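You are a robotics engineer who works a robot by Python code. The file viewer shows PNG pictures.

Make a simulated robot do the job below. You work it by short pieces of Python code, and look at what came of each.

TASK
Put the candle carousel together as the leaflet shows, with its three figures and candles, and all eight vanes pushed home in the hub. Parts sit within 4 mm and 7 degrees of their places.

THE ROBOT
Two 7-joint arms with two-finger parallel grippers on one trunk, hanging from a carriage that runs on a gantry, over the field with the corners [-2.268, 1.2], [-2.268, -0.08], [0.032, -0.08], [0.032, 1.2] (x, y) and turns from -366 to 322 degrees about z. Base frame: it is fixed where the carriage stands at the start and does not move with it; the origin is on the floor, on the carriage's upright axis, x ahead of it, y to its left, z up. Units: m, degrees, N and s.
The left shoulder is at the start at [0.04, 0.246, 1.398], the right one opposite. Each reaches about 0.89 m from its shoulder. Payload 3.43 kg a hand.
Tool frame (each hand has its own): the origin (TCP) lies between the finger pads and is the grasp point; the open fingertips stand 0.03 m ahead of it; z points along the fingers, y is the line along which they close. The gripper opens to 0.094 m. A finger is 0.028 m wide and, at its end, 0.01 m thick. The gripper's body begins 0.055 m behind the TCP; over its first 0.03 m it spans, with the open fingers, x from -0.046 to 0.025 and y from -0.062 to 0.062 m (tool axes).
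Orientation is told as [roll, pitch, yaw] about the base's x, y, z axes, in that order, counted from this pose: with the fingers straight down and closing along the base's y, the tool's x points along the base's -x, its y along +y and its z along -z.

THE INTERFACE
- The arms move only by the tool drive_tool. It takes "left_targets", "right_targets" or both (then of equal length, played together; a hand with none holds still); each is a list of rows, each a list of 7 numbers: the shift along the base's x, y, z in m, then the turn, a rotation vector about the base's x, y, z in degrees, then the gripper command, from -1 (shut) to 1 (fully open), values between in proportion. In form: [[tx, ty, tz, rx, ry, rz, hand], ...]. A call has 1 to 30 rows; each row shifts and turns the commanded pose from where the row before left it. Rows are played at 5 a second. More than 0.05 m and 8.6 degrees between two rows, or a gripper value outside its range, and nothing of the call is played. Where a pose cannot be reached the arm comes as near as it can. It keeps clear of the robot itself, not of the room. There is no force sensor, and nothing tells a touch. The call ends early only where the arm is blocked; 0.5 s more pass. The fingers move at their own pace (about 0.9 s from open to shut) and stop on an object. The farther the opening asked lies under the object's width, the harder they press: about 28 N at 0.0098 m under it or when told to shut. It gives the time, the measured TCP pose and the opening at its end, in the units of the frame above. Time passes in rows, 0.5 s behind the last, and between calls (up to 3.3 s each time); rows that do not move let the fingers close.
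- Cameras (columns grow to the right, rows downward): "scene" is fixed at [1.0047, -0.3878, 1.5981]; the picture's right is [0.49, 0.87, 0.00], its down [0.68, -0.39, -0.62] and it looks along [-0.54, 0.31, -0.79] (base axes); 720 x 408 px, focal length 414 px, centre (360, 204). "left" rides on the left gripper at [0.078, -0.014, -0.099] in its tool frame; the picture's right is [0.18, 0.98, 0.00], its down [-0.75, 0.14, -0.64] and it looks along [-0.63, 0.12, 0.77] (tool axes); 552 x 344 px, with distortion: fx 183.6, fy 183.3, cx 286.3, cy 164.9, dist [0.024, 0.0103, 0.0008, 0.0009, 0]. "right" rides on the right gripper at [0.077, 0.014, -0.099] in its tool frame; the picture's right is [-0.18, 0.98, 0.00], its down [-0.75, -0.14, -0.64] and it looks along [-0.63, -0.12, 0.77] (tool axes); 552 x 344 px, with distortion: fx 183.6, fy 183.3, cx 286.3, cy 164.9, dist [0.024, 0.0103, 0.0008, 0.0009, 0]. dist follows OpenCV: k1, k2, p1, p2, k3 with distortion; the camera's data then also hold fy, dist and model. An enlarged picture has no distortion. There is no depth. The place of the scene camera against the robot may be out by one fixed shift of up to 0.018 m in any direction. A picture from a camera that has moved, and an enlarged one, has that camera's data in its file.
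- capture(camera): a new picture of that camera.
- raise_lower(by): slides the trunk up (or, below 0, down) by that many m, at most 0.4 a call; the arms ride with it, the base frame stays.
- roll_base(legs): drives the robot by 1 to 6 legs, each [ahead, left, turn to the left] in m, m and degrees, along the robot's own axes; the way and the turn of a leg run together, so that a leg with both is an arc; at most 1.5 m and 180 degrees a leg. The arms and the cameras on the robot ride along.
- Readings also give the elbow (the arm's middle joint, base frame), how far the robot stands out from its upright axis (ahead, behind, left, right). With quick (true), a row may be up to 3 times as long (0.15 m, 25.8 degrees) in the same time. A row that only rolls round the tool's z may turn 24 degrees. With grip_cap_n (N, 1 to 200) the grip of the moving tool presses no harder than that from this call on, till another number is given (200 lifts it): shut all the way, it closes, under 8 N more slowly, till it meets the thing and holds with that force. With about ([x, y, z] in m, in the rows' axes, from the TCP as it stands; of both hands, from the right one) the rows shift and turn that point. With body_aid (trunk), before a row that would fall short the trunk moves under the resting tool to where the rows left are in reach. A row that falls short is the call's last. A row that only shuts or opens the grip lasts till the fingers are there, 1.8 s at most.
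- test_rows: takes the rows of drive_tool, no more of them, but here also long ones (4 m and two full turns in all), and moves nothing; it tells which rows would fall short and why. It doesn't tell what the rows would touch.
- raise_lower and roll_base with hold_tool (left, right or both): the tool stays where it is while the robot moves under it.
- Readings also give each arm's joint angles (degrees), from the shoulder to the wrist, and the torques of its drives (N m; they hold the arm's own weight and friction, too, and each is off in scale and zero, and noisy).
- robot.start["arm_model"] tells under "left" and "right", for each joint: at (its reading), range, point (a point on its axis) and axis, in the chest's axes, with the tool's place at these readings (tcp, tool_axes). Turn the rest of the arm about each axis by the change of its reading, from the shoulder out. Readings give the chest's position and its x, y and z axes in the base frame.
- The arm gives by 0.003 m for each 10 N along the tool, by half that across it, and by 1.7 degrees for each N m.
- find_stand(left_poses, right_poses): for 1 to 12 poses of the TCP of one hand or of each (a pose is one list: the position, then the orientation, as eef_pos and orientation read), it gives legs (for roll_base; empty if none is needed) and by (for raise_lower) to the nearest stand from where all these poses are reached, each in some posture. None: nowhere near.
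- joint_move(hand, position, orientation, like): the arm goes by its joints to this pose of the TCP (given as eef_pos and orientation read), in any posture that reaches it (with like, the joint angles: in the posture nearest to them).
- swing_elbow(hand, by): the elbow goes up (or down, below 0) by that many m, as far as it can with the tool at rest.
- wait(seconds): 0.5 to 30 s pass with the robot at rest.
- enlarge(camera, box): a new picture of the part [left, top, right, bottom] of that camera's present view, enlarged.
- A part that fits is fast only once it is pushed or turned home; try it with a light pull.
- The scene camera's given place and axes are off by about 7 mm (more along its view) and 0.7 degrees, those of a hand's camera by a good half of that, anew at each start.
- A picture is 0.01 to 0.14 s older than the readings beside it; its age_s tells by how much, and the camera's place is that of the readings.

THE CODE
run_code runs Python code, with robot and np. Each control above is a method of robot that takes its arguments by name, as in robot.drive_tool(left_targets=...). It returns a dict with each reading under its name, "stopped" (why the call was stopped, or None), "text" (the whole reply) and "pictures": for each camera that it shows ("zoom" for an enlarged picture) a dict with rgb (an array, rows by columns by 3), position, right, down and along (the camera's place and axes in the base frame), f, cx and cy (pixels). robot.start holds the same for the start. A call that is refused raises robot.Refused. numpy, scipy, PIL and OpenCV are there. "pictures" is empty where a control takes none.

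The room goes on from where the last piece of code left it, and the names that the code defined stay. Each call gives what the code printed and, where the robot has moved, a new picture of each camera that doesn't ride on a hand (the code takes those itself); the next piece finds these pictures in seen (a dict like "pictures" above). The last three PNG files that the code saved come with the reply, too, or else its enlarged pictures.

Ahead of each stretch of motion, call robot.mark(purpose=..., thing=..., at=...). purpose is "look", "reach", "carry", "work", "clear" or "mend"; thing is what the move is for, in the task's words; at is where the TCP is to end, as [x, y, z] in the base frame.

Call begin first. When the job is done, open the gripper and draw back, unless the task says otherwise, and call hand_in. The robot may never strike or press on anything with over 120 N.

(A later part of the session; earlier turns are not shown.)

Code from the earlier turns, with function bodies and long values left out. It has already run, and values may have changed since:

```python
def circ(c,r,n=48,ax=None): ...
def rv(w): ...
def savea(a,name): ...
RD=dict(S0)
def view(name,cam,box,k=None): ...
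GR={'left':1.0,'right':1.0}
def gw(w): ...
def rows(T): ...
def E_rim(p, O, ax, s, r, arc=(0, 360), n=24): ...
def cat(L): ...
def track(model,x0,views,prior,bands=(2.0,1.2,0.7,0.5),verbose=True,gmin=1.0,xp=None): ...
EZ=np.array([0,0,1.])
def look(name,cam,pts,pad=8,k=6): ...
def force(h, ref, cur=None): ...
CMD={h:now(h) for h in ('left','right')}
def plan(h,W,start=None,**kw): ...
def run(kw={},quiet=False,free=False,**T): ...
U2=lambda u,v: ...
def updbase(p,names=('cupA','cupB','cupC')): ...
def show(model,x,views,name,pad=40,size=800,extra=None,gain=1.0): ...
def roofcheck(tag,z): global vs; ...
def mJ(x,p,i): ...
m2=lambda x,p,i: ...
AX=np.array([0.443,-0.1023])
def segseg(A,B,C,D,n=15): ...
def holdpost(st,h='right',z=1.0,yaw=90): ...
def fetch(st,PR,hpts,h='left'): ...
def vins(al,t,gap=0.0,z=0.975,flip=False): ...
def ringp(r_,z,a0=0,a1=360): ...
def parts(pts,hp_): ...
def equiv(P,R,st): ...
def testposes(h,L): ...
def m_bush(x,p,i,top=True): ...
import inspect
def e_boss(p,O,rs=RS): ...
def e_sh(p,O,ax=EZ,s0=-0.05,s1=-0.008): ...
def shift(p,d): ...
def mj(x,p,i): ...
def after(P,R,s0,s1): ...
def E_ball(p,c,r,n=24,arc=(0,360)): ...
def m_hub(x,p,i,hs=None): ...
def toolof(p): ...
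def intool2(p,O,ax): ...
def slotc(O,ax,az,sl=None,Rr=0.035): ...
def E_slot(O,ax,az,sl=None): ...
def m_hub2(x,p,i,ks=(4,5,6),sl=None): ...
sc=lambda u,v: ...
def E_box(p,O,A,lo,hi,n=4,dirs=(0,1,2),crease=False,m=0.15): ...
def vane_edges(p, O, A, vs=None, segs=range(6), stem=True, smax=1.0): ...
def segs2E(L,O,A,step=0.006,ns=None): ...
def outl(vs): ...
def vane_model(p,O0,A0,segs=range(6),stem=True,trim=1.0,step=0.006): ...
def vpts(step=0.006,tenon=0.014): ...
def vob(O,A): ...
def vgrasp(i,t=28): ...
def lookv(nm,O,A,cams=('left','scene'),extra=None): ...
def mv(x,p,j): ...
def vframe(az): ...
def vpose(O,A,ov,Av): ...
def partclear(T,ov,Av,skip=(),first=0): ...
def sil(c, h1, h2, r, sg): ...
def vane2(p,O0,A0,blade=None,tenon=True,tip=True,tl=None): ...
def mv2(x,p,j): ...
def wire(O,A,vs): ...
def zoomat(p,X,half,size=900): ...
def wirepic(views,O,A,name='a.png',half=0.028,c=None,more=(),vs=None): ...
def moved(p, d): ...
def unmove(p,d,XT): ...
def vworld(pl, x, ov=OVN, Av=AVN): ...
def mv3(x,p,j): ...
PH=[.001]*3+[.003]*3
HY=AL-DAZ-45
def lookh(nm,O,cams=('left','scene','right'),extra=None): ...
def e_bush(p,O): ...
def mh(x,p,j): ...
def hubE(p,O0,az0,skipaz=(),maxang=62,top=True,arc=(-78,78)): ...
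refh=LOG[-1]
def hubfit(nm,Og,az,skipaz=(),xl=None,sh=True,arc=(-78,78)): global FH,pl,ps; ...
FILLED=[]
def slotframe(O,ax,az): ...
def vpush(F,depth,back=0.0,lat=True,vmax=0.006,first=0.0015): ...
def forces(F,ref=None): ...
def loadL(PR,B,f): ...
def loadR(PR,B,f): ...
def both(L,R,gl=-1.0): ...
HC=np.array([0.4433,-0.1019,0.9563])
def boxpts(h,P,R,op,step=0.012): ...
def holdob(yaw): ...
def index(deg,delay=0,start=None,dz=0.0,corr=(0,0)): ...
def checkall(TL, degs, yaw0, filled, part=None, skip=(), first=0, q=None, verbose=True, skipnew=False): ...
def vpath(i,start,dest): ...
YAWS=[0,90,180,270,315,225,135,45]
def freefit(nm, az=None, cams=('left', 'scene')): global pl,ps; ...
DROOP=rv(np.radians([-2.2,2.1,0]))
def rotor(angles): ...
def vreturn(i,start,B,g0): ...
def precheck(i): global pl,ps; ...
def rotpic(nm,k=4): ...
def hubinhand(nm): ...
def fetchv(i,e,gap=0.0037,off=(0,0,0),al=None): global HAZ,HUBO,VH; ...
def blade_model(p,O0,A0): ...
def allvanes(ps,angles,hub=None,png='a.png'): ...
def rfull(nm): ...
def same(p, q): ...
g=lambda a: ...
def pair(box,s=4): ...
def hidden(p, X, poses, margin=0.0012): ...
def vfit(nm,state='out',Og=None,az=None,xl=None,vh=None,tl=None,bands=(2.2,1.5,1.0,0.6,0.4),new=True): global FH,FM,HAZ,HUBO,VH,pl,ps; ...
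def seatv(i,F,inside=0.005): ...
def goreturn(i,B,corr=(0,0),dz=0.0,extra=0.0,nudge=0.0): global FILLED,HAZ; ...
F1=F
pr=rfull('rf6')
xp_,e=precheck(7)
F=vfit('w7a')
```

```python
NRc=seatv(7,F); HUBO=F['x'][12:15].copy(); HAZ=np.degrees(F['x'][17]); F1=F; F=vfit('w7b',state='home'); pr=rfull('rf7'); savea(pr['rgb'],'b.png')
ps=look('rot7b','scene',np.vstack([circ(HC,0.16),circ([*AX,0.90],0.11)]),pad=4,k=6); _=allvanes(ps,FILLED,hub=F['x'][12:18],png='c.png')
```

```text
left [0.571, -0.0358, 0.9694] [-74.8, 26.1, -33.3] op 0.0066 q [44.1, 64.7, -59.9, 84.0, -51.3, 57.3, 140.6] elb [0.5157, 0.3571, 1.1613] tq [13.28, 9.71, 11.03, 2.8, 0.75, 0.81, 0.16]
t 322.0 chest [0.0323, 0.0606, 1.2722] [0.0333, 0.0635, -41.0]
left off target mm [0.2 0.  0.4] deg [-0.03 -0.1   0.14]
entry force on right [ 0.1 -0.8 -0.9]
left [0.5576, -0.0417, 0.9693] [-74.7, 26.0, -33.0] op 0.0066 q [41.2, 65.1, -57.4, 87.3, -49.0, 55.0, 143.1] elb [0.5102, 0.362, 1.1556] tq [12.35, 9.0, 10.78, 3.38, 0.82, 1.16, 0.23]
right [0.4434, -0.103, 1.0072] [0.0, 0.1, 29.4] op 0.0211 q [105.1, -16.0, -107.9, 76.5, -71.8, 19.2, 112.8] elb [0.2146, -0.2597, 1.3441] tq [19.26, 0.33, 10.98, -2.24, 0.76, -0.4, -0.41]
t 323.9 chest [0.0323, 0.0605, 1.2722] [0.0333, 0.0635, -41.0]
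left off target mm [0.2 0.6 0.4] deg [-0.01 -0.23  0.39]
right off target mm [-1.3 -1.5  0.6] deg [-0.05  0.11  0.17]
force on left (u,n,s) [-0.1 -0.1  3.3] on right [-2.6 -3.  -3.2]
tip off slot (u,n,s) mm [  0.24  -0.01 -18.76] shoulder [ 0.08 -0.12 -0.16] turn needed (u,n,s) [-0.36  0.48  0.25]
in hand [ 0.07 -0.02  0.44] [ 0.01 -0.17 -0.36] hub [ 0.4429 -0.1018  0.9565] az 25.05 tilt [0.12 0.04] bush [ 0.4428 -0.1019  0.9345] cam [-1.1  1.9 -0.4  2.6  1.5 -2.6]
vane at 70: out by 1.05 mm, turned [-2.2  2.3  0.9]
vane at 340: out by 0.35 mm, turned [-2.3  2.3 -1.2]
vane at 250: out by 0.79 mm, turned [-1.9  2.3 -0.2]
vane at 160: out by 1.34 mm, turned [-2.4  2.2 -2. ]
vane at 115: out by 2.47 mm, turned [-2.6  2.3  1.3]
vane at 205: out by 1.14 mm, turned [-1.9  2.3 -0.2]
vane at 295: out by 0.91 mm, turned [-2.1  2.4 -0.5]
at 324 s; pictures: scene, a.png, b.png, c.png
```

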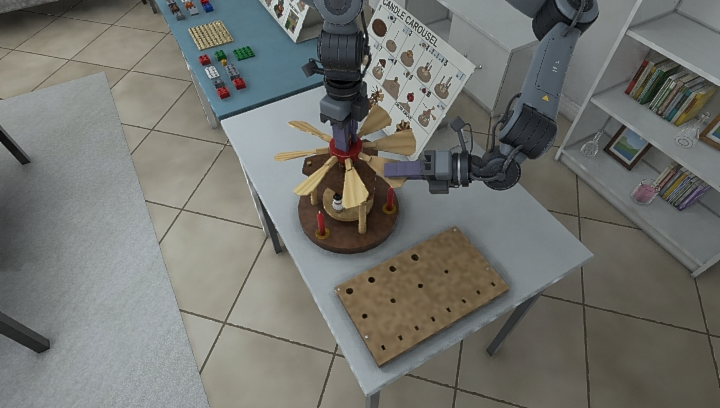

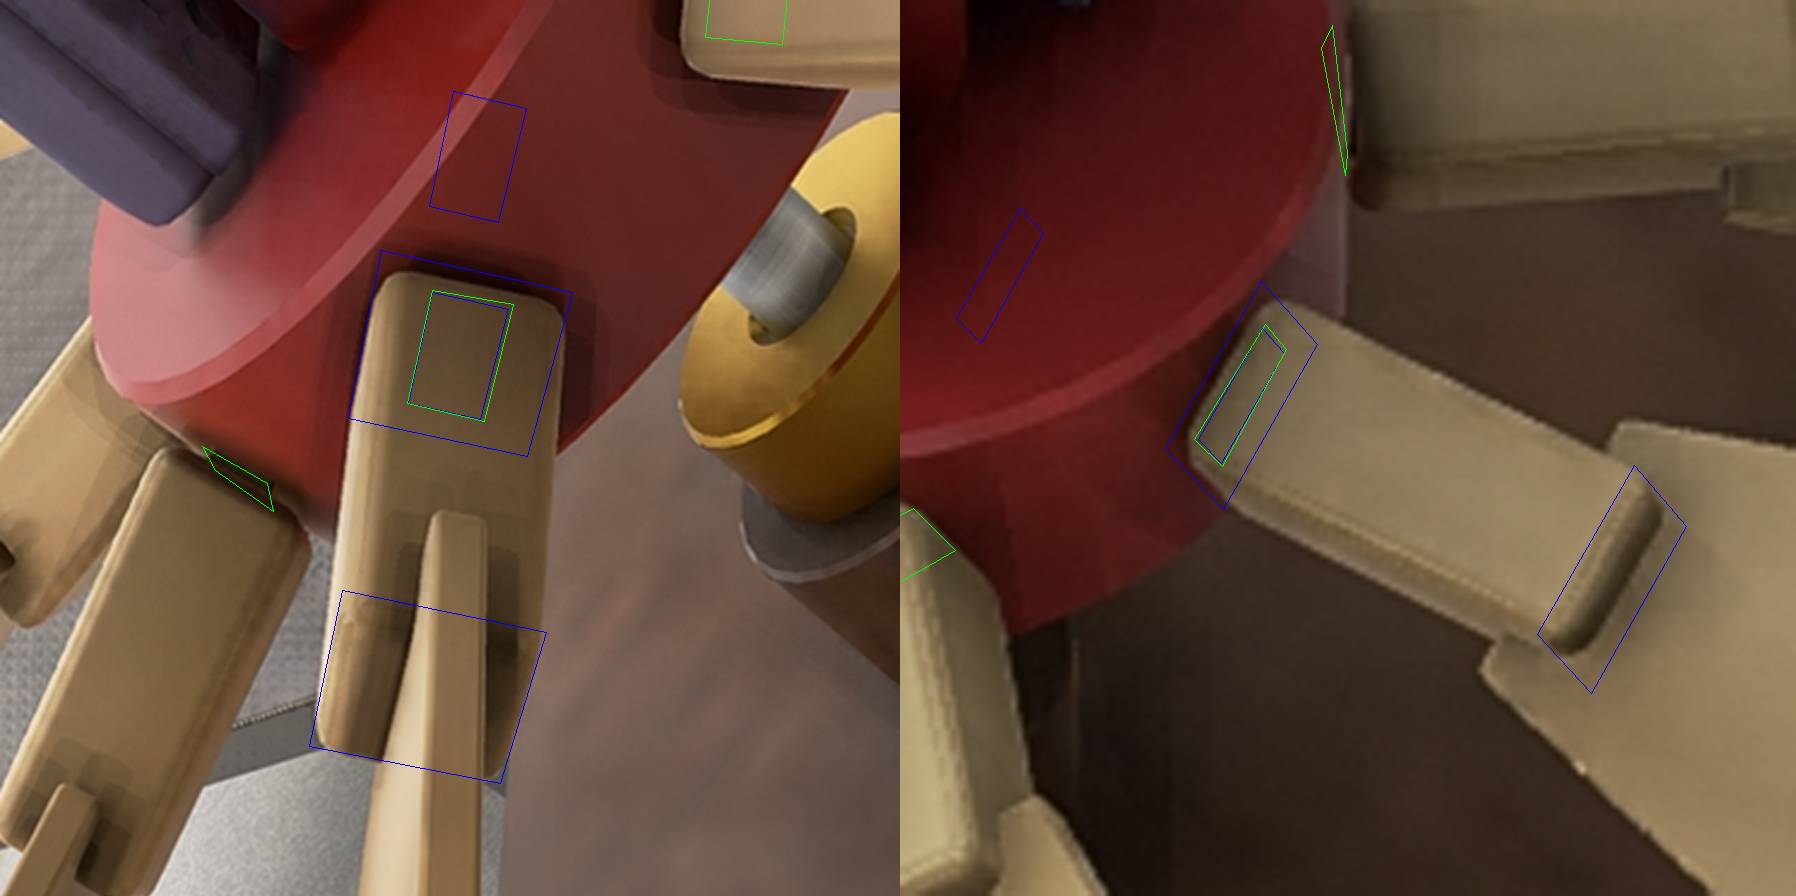

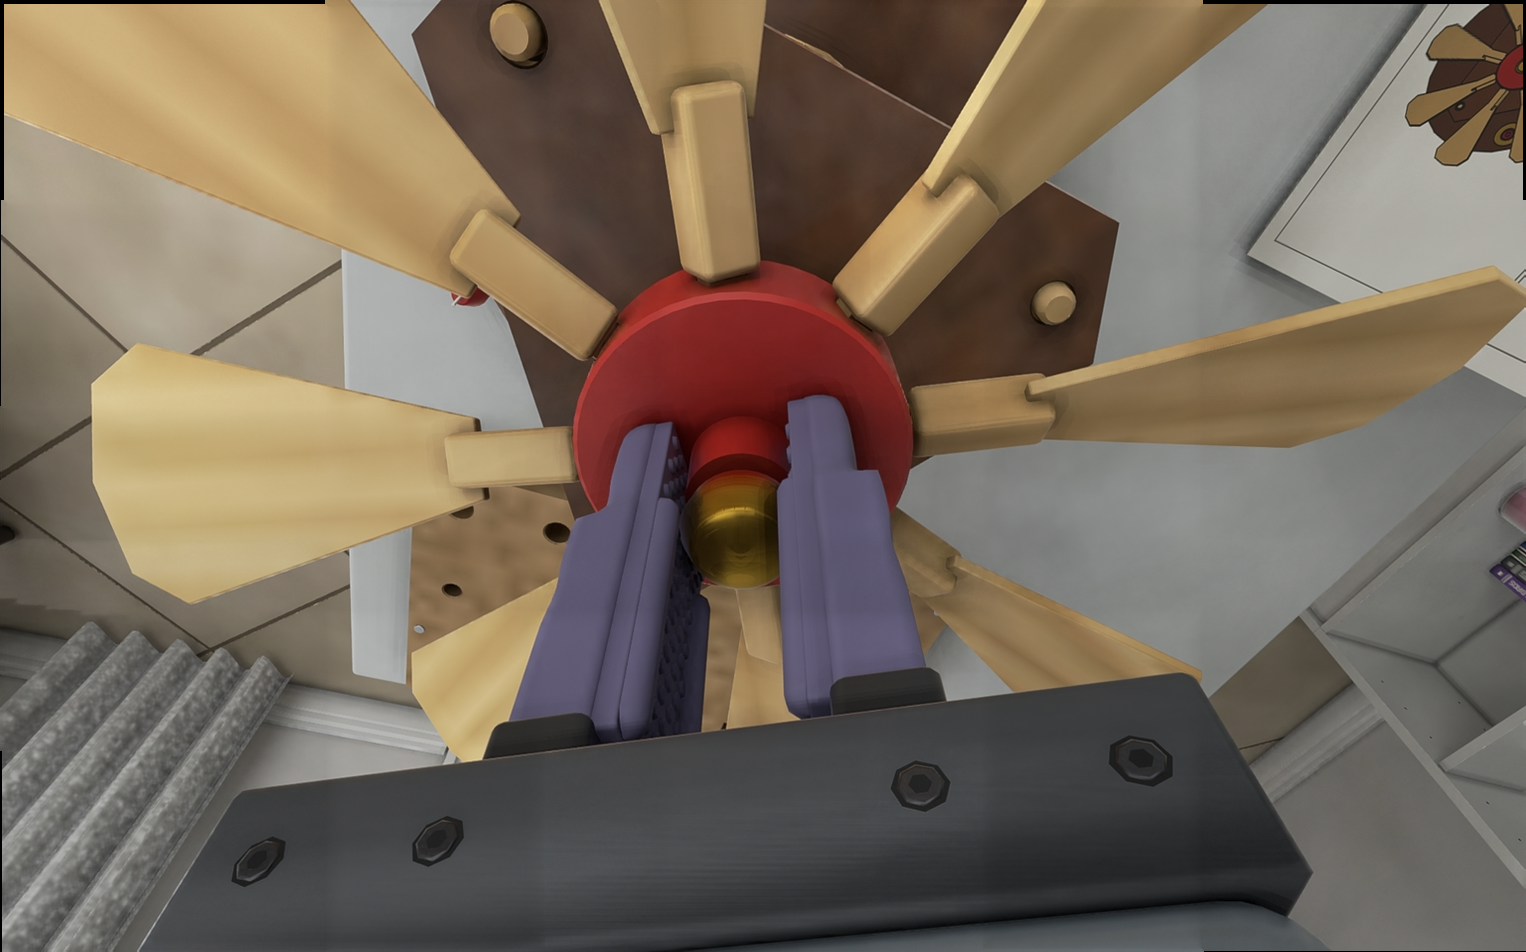

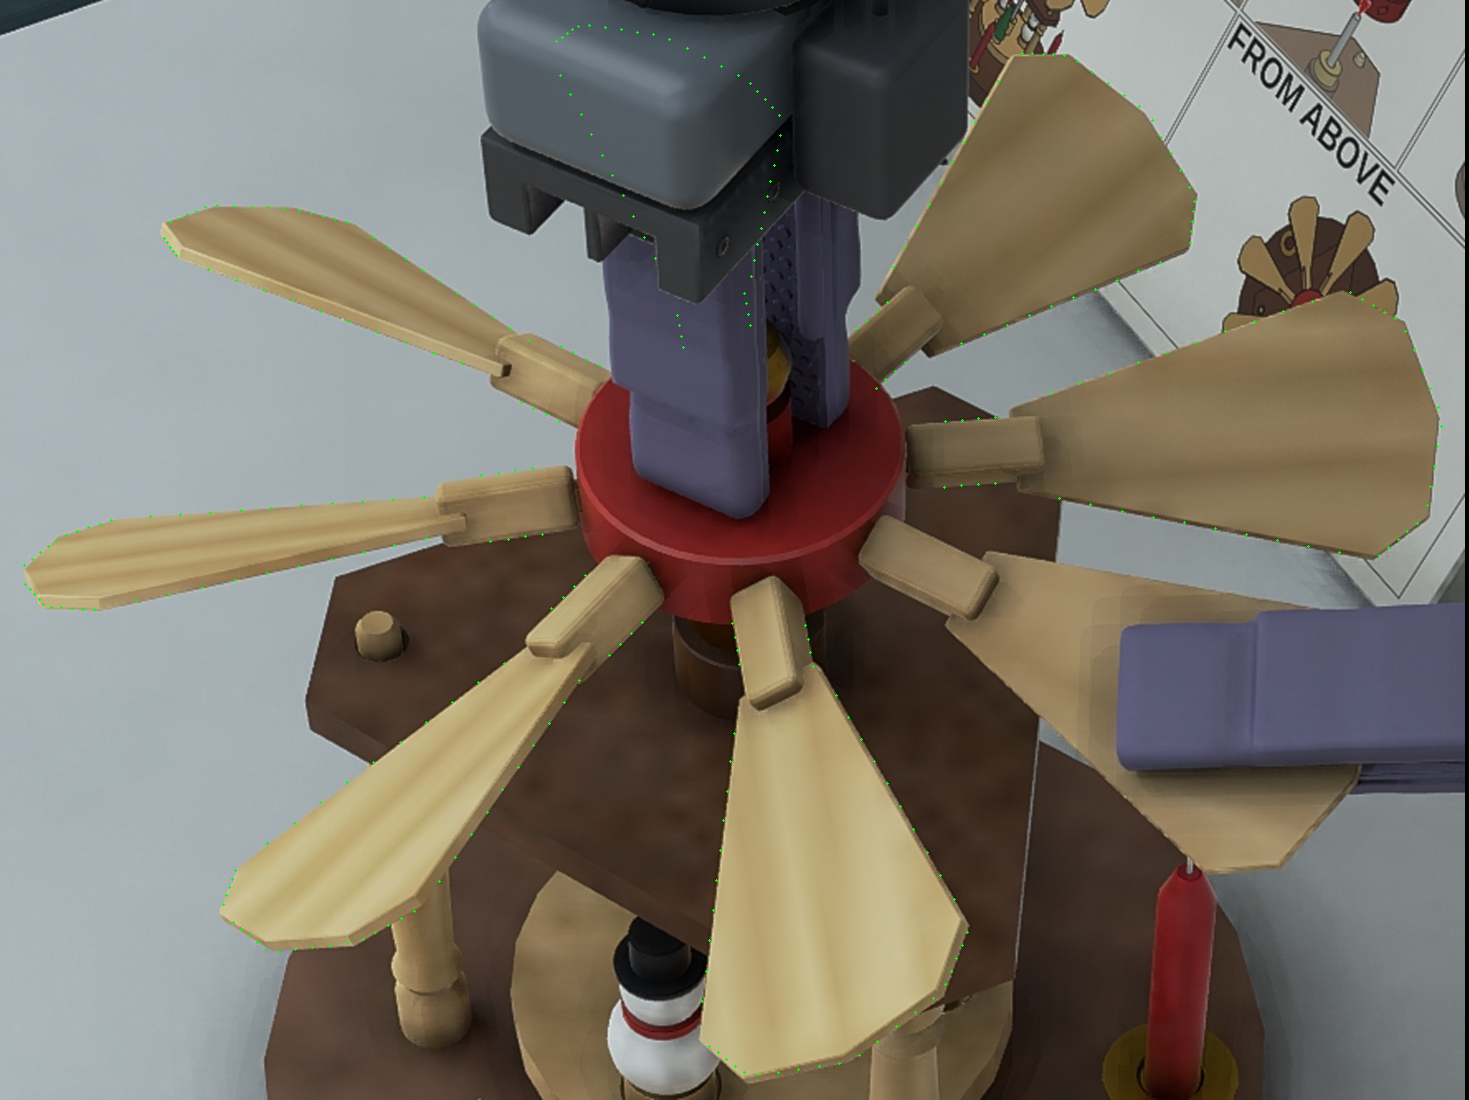

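```python
hubx=F['x'][12:18]
fh=lambda x,p,j: unmove(pr,x,cat([E_rim(pr,hubx[:3],EZ,0.019,0.034,(-70,70),24),E_rim(pr,hubx[:3],EZ,0.018,0.035,(75,100),5),E_rim(pr,hubx[:3],EZ,0.018,0.035,(260,285),5),E_ball(pr,hubx[:3]+[0,0,0.042],0.0112,8,(-40,40)),E_rim(pr,hubx[:3],EZ,0.019,0.0108,(-60,60),8)]))
P_,R_=toolof(pr); d0=hubx[:3]-(P_+R_@np.array([0.00106,0.00007,0.04966])); print(d0)
xr=track(fh,[*d0,0,0,0],[pr],[.0005]*3+[.003,.003,.0005],bands=(1.2,0.7,0.4)); pr2=moved(pr,xr)
Ms=[[],[]]
for a in FILLED:
    S,B=slotframe(hubx[:3],EZ,hubx[5]+np.radians(a)); fs_=[blade_model(p,S,B@DROOP) for p in (pr2,ps)]
    m=lambda x,p,j: fs_[j](S+B@[0.0003+x[4],0.0002+x[5],x[0]],B@rv([x[1],x[2],x[3]]))
    x=track(m,[0.0004,*np.radians([-2.2,2.1,0]),0,0],[pr2,ps],[.003,.008,.008,.02,.0003,.0003],bands=(3,2,1.2,0.7,0.4),verbose=False)
    print('vane at %.0f: out by %.2f mm, turned'%((np.degrees(hubx[5])+a)%360,x[0]*1e3),np.degrees(x[1:4]).round(1))
    Ms[0].append(m(x,pr2,0))
show(lambda x,p,j:cat(Ms[0]),None,[pr2],'a.png',size=1100,pad=15)
```

```text
[ 0.0009  0.0011 -0.0001]
fit [ 0.0001  0.0009  0.0007  0.0012 -0.0021 -0.    ] sd*1e3 [0.08 0.06 0.09 1.95 2.52 0.5 ] inliers ['45/50']
vane at 70: out by 0.98 mm, turned [-2.3  2.3  0.3]
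vane at 340: out by 0.05 mm, turned [-2.3  2.5 -1.9]
vane at 250: out by 0.57 mm, turned [-1.9  2.4 -0.4]
vane at 160: out by -0.58 mm, turned [-1.4  2.1  1.5]
vane at 115: out by 1.35 mm, turned [-1.7  2.2  0.4]
vane at 205: out by 0.88 mm, turned [-1.7  2.1 -0.2]
vane at 295: out by 0.75 mm, turned [-2.1  2.4 -0.7]
at 324 s; pictures: a.png
```

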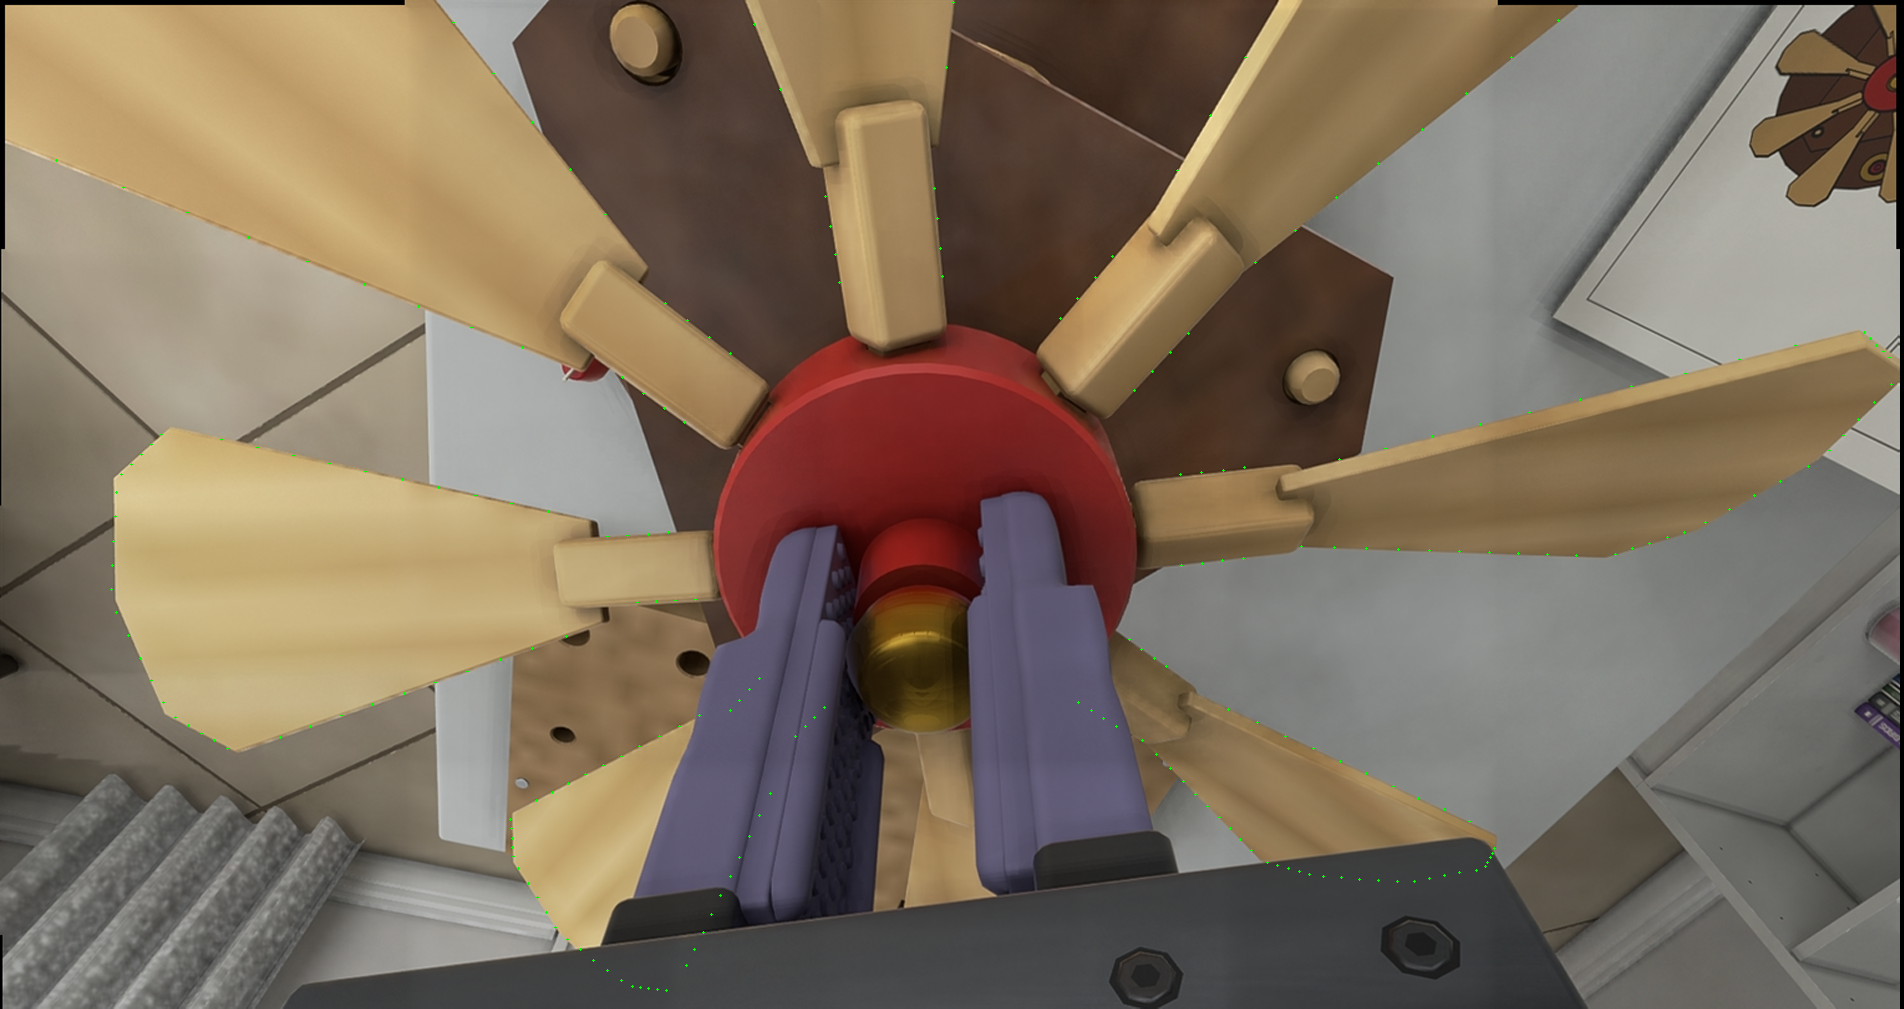

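```python
B=F1['B']; er=B[:,2]; P,R=CMD['left']; dn=0.003*B[:,1]
T=plan('left',[(P+0.008*er+dn,R,gw(0.030)),(P+0.075*er+dn,R,gw(0.030)),(P+0.16*er+[-0.01,0.02,0.04],R,gw(0.05))],g0=gw(0.030),vend=0.012,blend=0.015,acc=0.009)
b,o=checkall(T,[3.0],HY+YAWS[7],FILLED+[0],first=1); assert b['hand-rotor'][0]>0.004
txt=robot.test_rows(left_targets=rows(T))['text']; assert txt.startswith('every'),txt
robot.mark(purpose='clear',thing='vane 8',at=[float(a) for a in T[-1][0]]); run(left=[(P,R,-1.0),(P,R,gw(0.030))],quiet=True); assert RD['left_opening']>0.026
TR=[(*CMD['right'],GR['right']),(NRc[0]+[0,0,0.0003],NRc[1],GR['right'])]
run(left=T,right=TR); print(force('right',refh)); ps=rotpic('rot8',k=6)
```

```text
8 rows {'hand-fixed': (0.0447, (1, 0)), 'hand-rotor': (0.0109, (1, 1)), 'hand-holder': (0.0908, (1, 2)), 'arm-rotor': (0.1288, 1), 'arm-holder': (0.2271, 1)} err 0.0000 margin [85. 80. 31. 50. 19. 23. 31.]
left off target mm [-0.4 -0.5  0.5] deg [-0.01 -0.23  0.39]
left [0.6926, 0.0439, 1.0097] [-75.1, 26.0, -33.4] op 0.0496 q [84.5, 57.1, -115.9, 51.3, -57.8, 92.6, 122.5] elb [0.5546, 0.2855, 1.2425] tq [16.18, 2.06, 8.26, -1.84, 0.11, 0.78, 0.11]
right [0.4429, -0.1021, 1.0066] [0.1, 0.0, 29.4] op 0.0211 q [104.8, -16.1, -108.0, 76.4, -71.5, 19.0, 112.8] elb [0.2122, -0.2606, 1.3431] tq [19.79, 0.56, 11.53, -1.76, 0.05, -0.06, -0.37]
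t 327.4 chest [0.0328, 0.0599, 1.2751] [0.0333, 0.0635, -41.0]
left off target mm [ 0.2 -1.5  1.8] deg [-0.31 -0.03  0.17]
right off target mm [-1.7 -0.5 -0.3] deg [0.12 0.01 0.17]
[ 1.319  -0.4536 -0.5405]
at 327 s; pictures: scene, b.png
```

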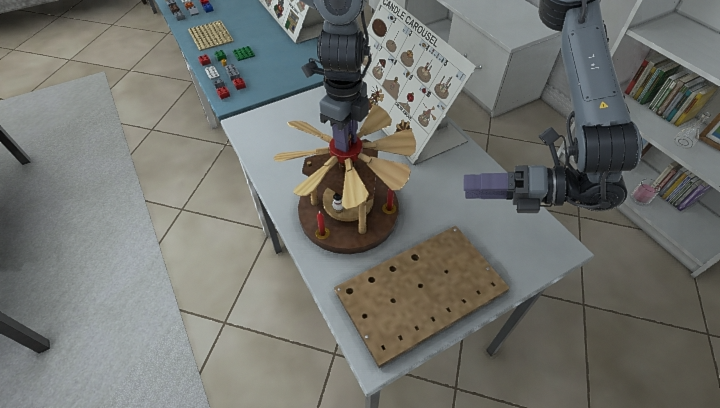

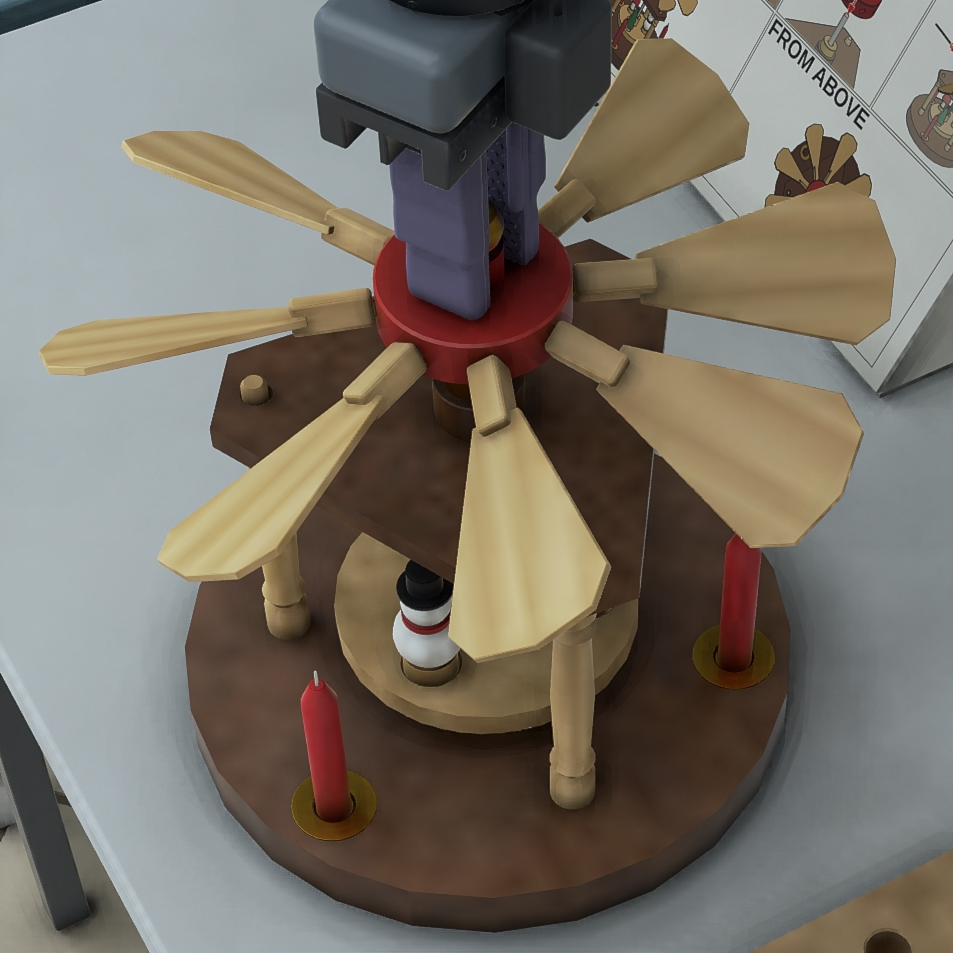

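```python
P,R=CMD['right']
T=plan('right',[(P+[0,0,0.06],R,gw(0.05)),(P+[-0.05,-0.02,0.135],R,gw(0.06))],g0=gw(0.05),vend=0.012,blend=0.015,acc=0.009)
txt=robot.test_rows(right_targets=rows(T))['text']; print(txt); assert txt.startswith('every')
robot.mark(purpose='clear',thing='hub',at=[float(a) for a in T[-1][0]]); run(right=[(P,R,-1.0),(P,R,gw(0.05))],quiet=True); assert RD['right_opening']>0.044
run(right=T); ps=rotpic('fin',k=6)
pr=view('finr','right',[120,20,440,240],4); savea(pr['rgb'],'a.png')
pl=look('finl','left',np.vstack([circ(HC,0.15),circ([*AX,0.75],0.13)]),pad=4,k=4); savea(pl['rgb'],'c.png')
```

```text
every row is in reach
right off target mm [-1.7 -0.5 -0.3] deg [0.12 0.01 0.17]
right [0.3947, -0.1218, 1.1422] [0.2, 0.0, 29.4] op 0.0594 q [124.9, -5.5, -104.1, 92.8, -70.1, 33.9, 119.6] elb [0.1531, -0.2878, 1.456] tq [17.6, 2.18, 10.52, -3.79, 0.0, 0.02, -0.42]
t 330.1 chest [0.0328, 0.0598, 1.2754] [0.0333, 0.0635, -41.0]
right off target mm [ 0.1 -0.2  0.3] deg [0.21 0.06 0.17]
at 330 s; pictures: scene, b.png, a.png, c.png
```

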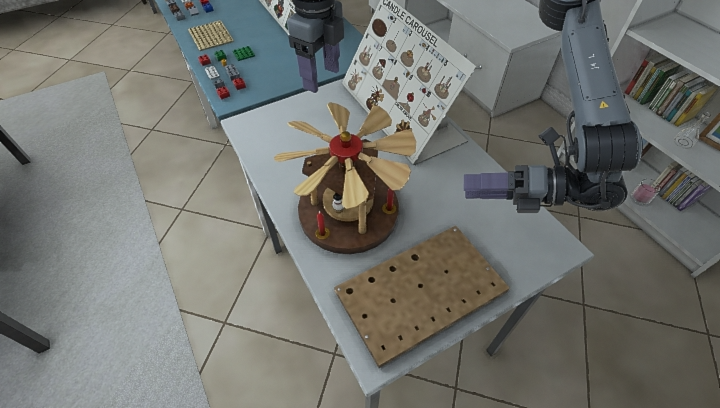

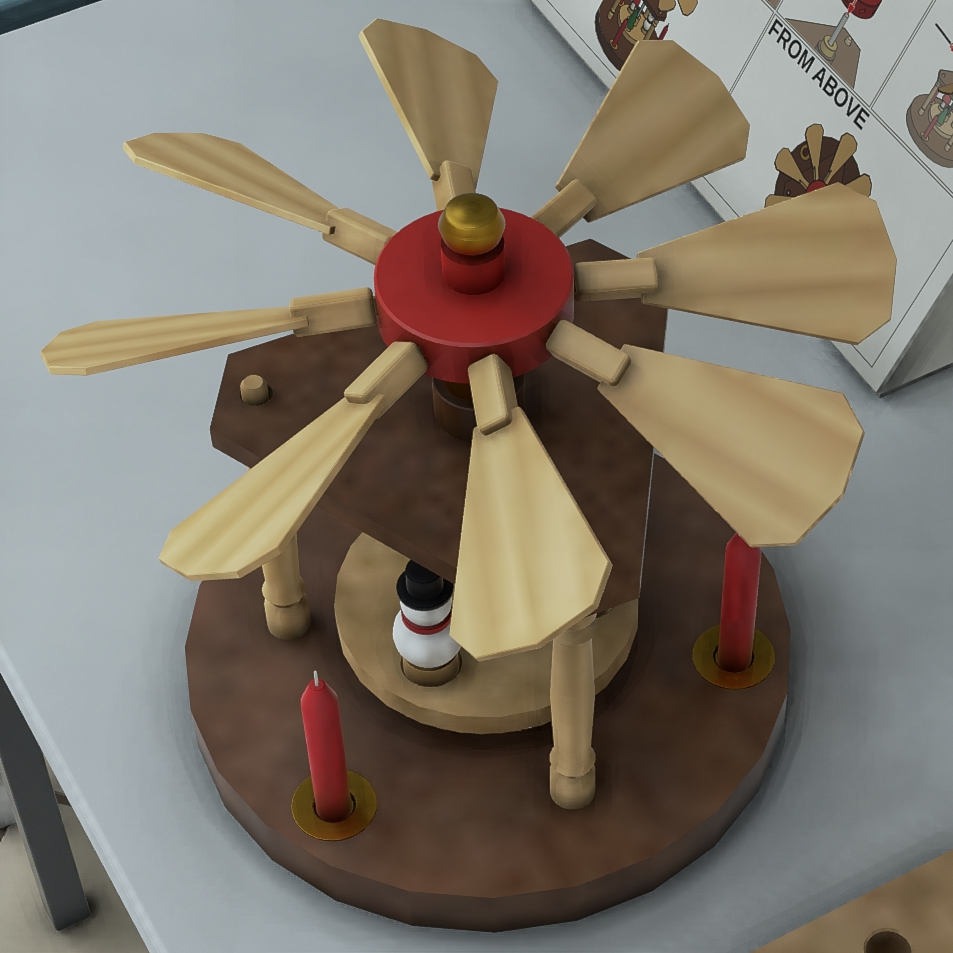

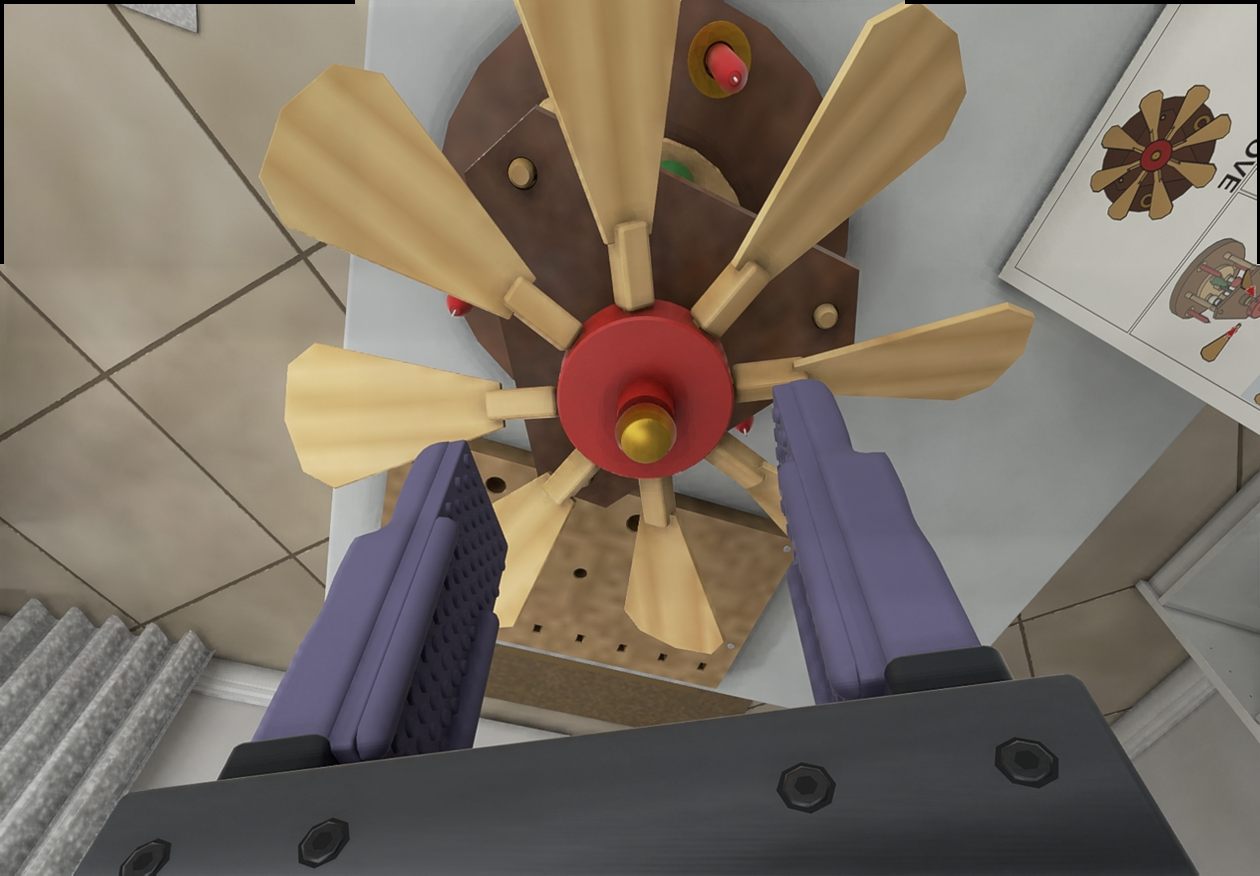

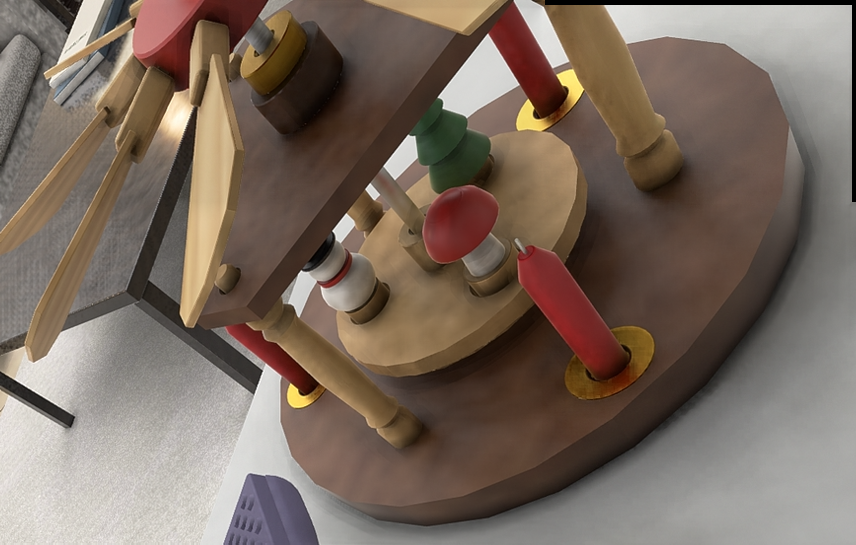

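```python
def hE(p,O,j):
    L=[E_rim(p,O,EZ,0.0187,0.0343,(0,360),36),E_ball(p,O+[0,0,0.042],0.0112,14)]; return cat(L)
mm=lambda x,p,j: unmove(pr,x[3:9],hE(p,x[:3],j)) if j==0 else hE(p,x[:3],j)
xq=track(mm,[*HC,0,0,0,0,0,0],[pr,ps],[.001,.001,.0005]+PH,bands=(2.5,1.5,0.8,0.5)); pr2=moved(pr,xq[3:9]); Ms=[[],[]]
for k in range(8):
    S,B=slotframe(xq[:3],EZ,np.radians(25.2+45*k)); fs_=[blade_model(p,S,B@DROOP) for p in (pr2,ps)]
    m=lambda x,p,j: fs_[j](S+B@[0.0003+x[4],0.0002+x[5],x[0]],B@rv([x[1],x[2],x[3]]))
    x=track(m,[0.0005,*np.radians([-2.2,2.1,0]),0,0],[pr2,ps],[.003,.008,.008,.02,.0003,.0003],bands=(3,2,1.2,0.7,0.4),verbose=False)
    print('vane at %3.0f: out by %.1f mm, turned %.1f deg'%(25+45*k,x[0]*1e3,np.degrees(np.linalg.norm(x[1:4]))))
    for j in (0,1): Ms[j].append(m(x,None,j))
show(lambda x,p,j:cat(Ms[j]),None,[pr2,ps],'a.png',size=900,pad=15)
updbase(ps,('cupA','cupB','cupC'))
```

```text
fit [ 0.445  -0.1028  0.9574  0.0031 -0.0005 -0.0035  0.0001 -0.0017 -0.0008] sd*1e3 [0.32 0.17 0.35 0.43 0.38 0.45 2.09 2.15 2.97] inliers ['45/50', '34/50']
vane at  25: out by -0.4 mm, turned 3.0 deg
vane at  70: out by 0.5 mm, turned 3.2 deg
vane at 115: out by 0.5 mm, turned 3.2 deg
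vane at 160: out by -2.0 mm, turned 2.4 deg
vane at 205: out by 0.2 mm, turned 3.1 deg
vane at 250: out by -0.7 mm, turned 3.2 deg
vane at 295: out by -1.1 mm, turned 3.6 deg
vane at 340: out by -0.7 mm, turned 3.5 deg
fit [ 0.443  -0.1026 -1.1337] sd*1e3 [0.04 0.05 0.49] inliers ['72/120']
base moved mm/mrad [-0.26 -0.11  4.49]
at 330 s; pictures: a.png
```

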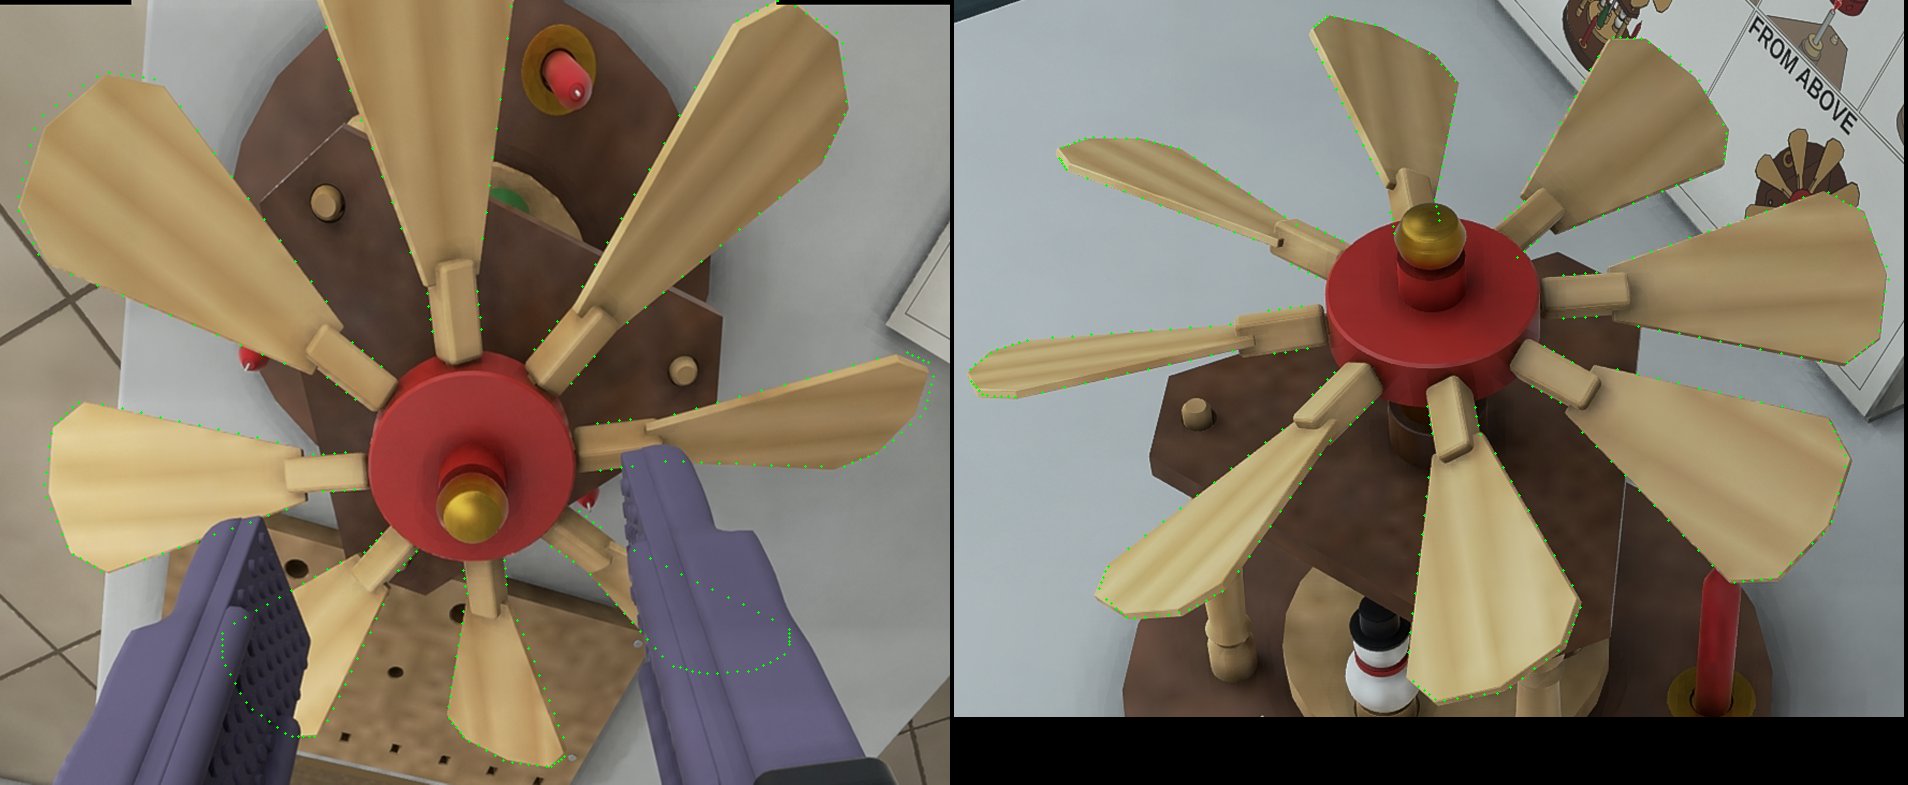

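Request:
hand_in()

```text
Handed in.
```

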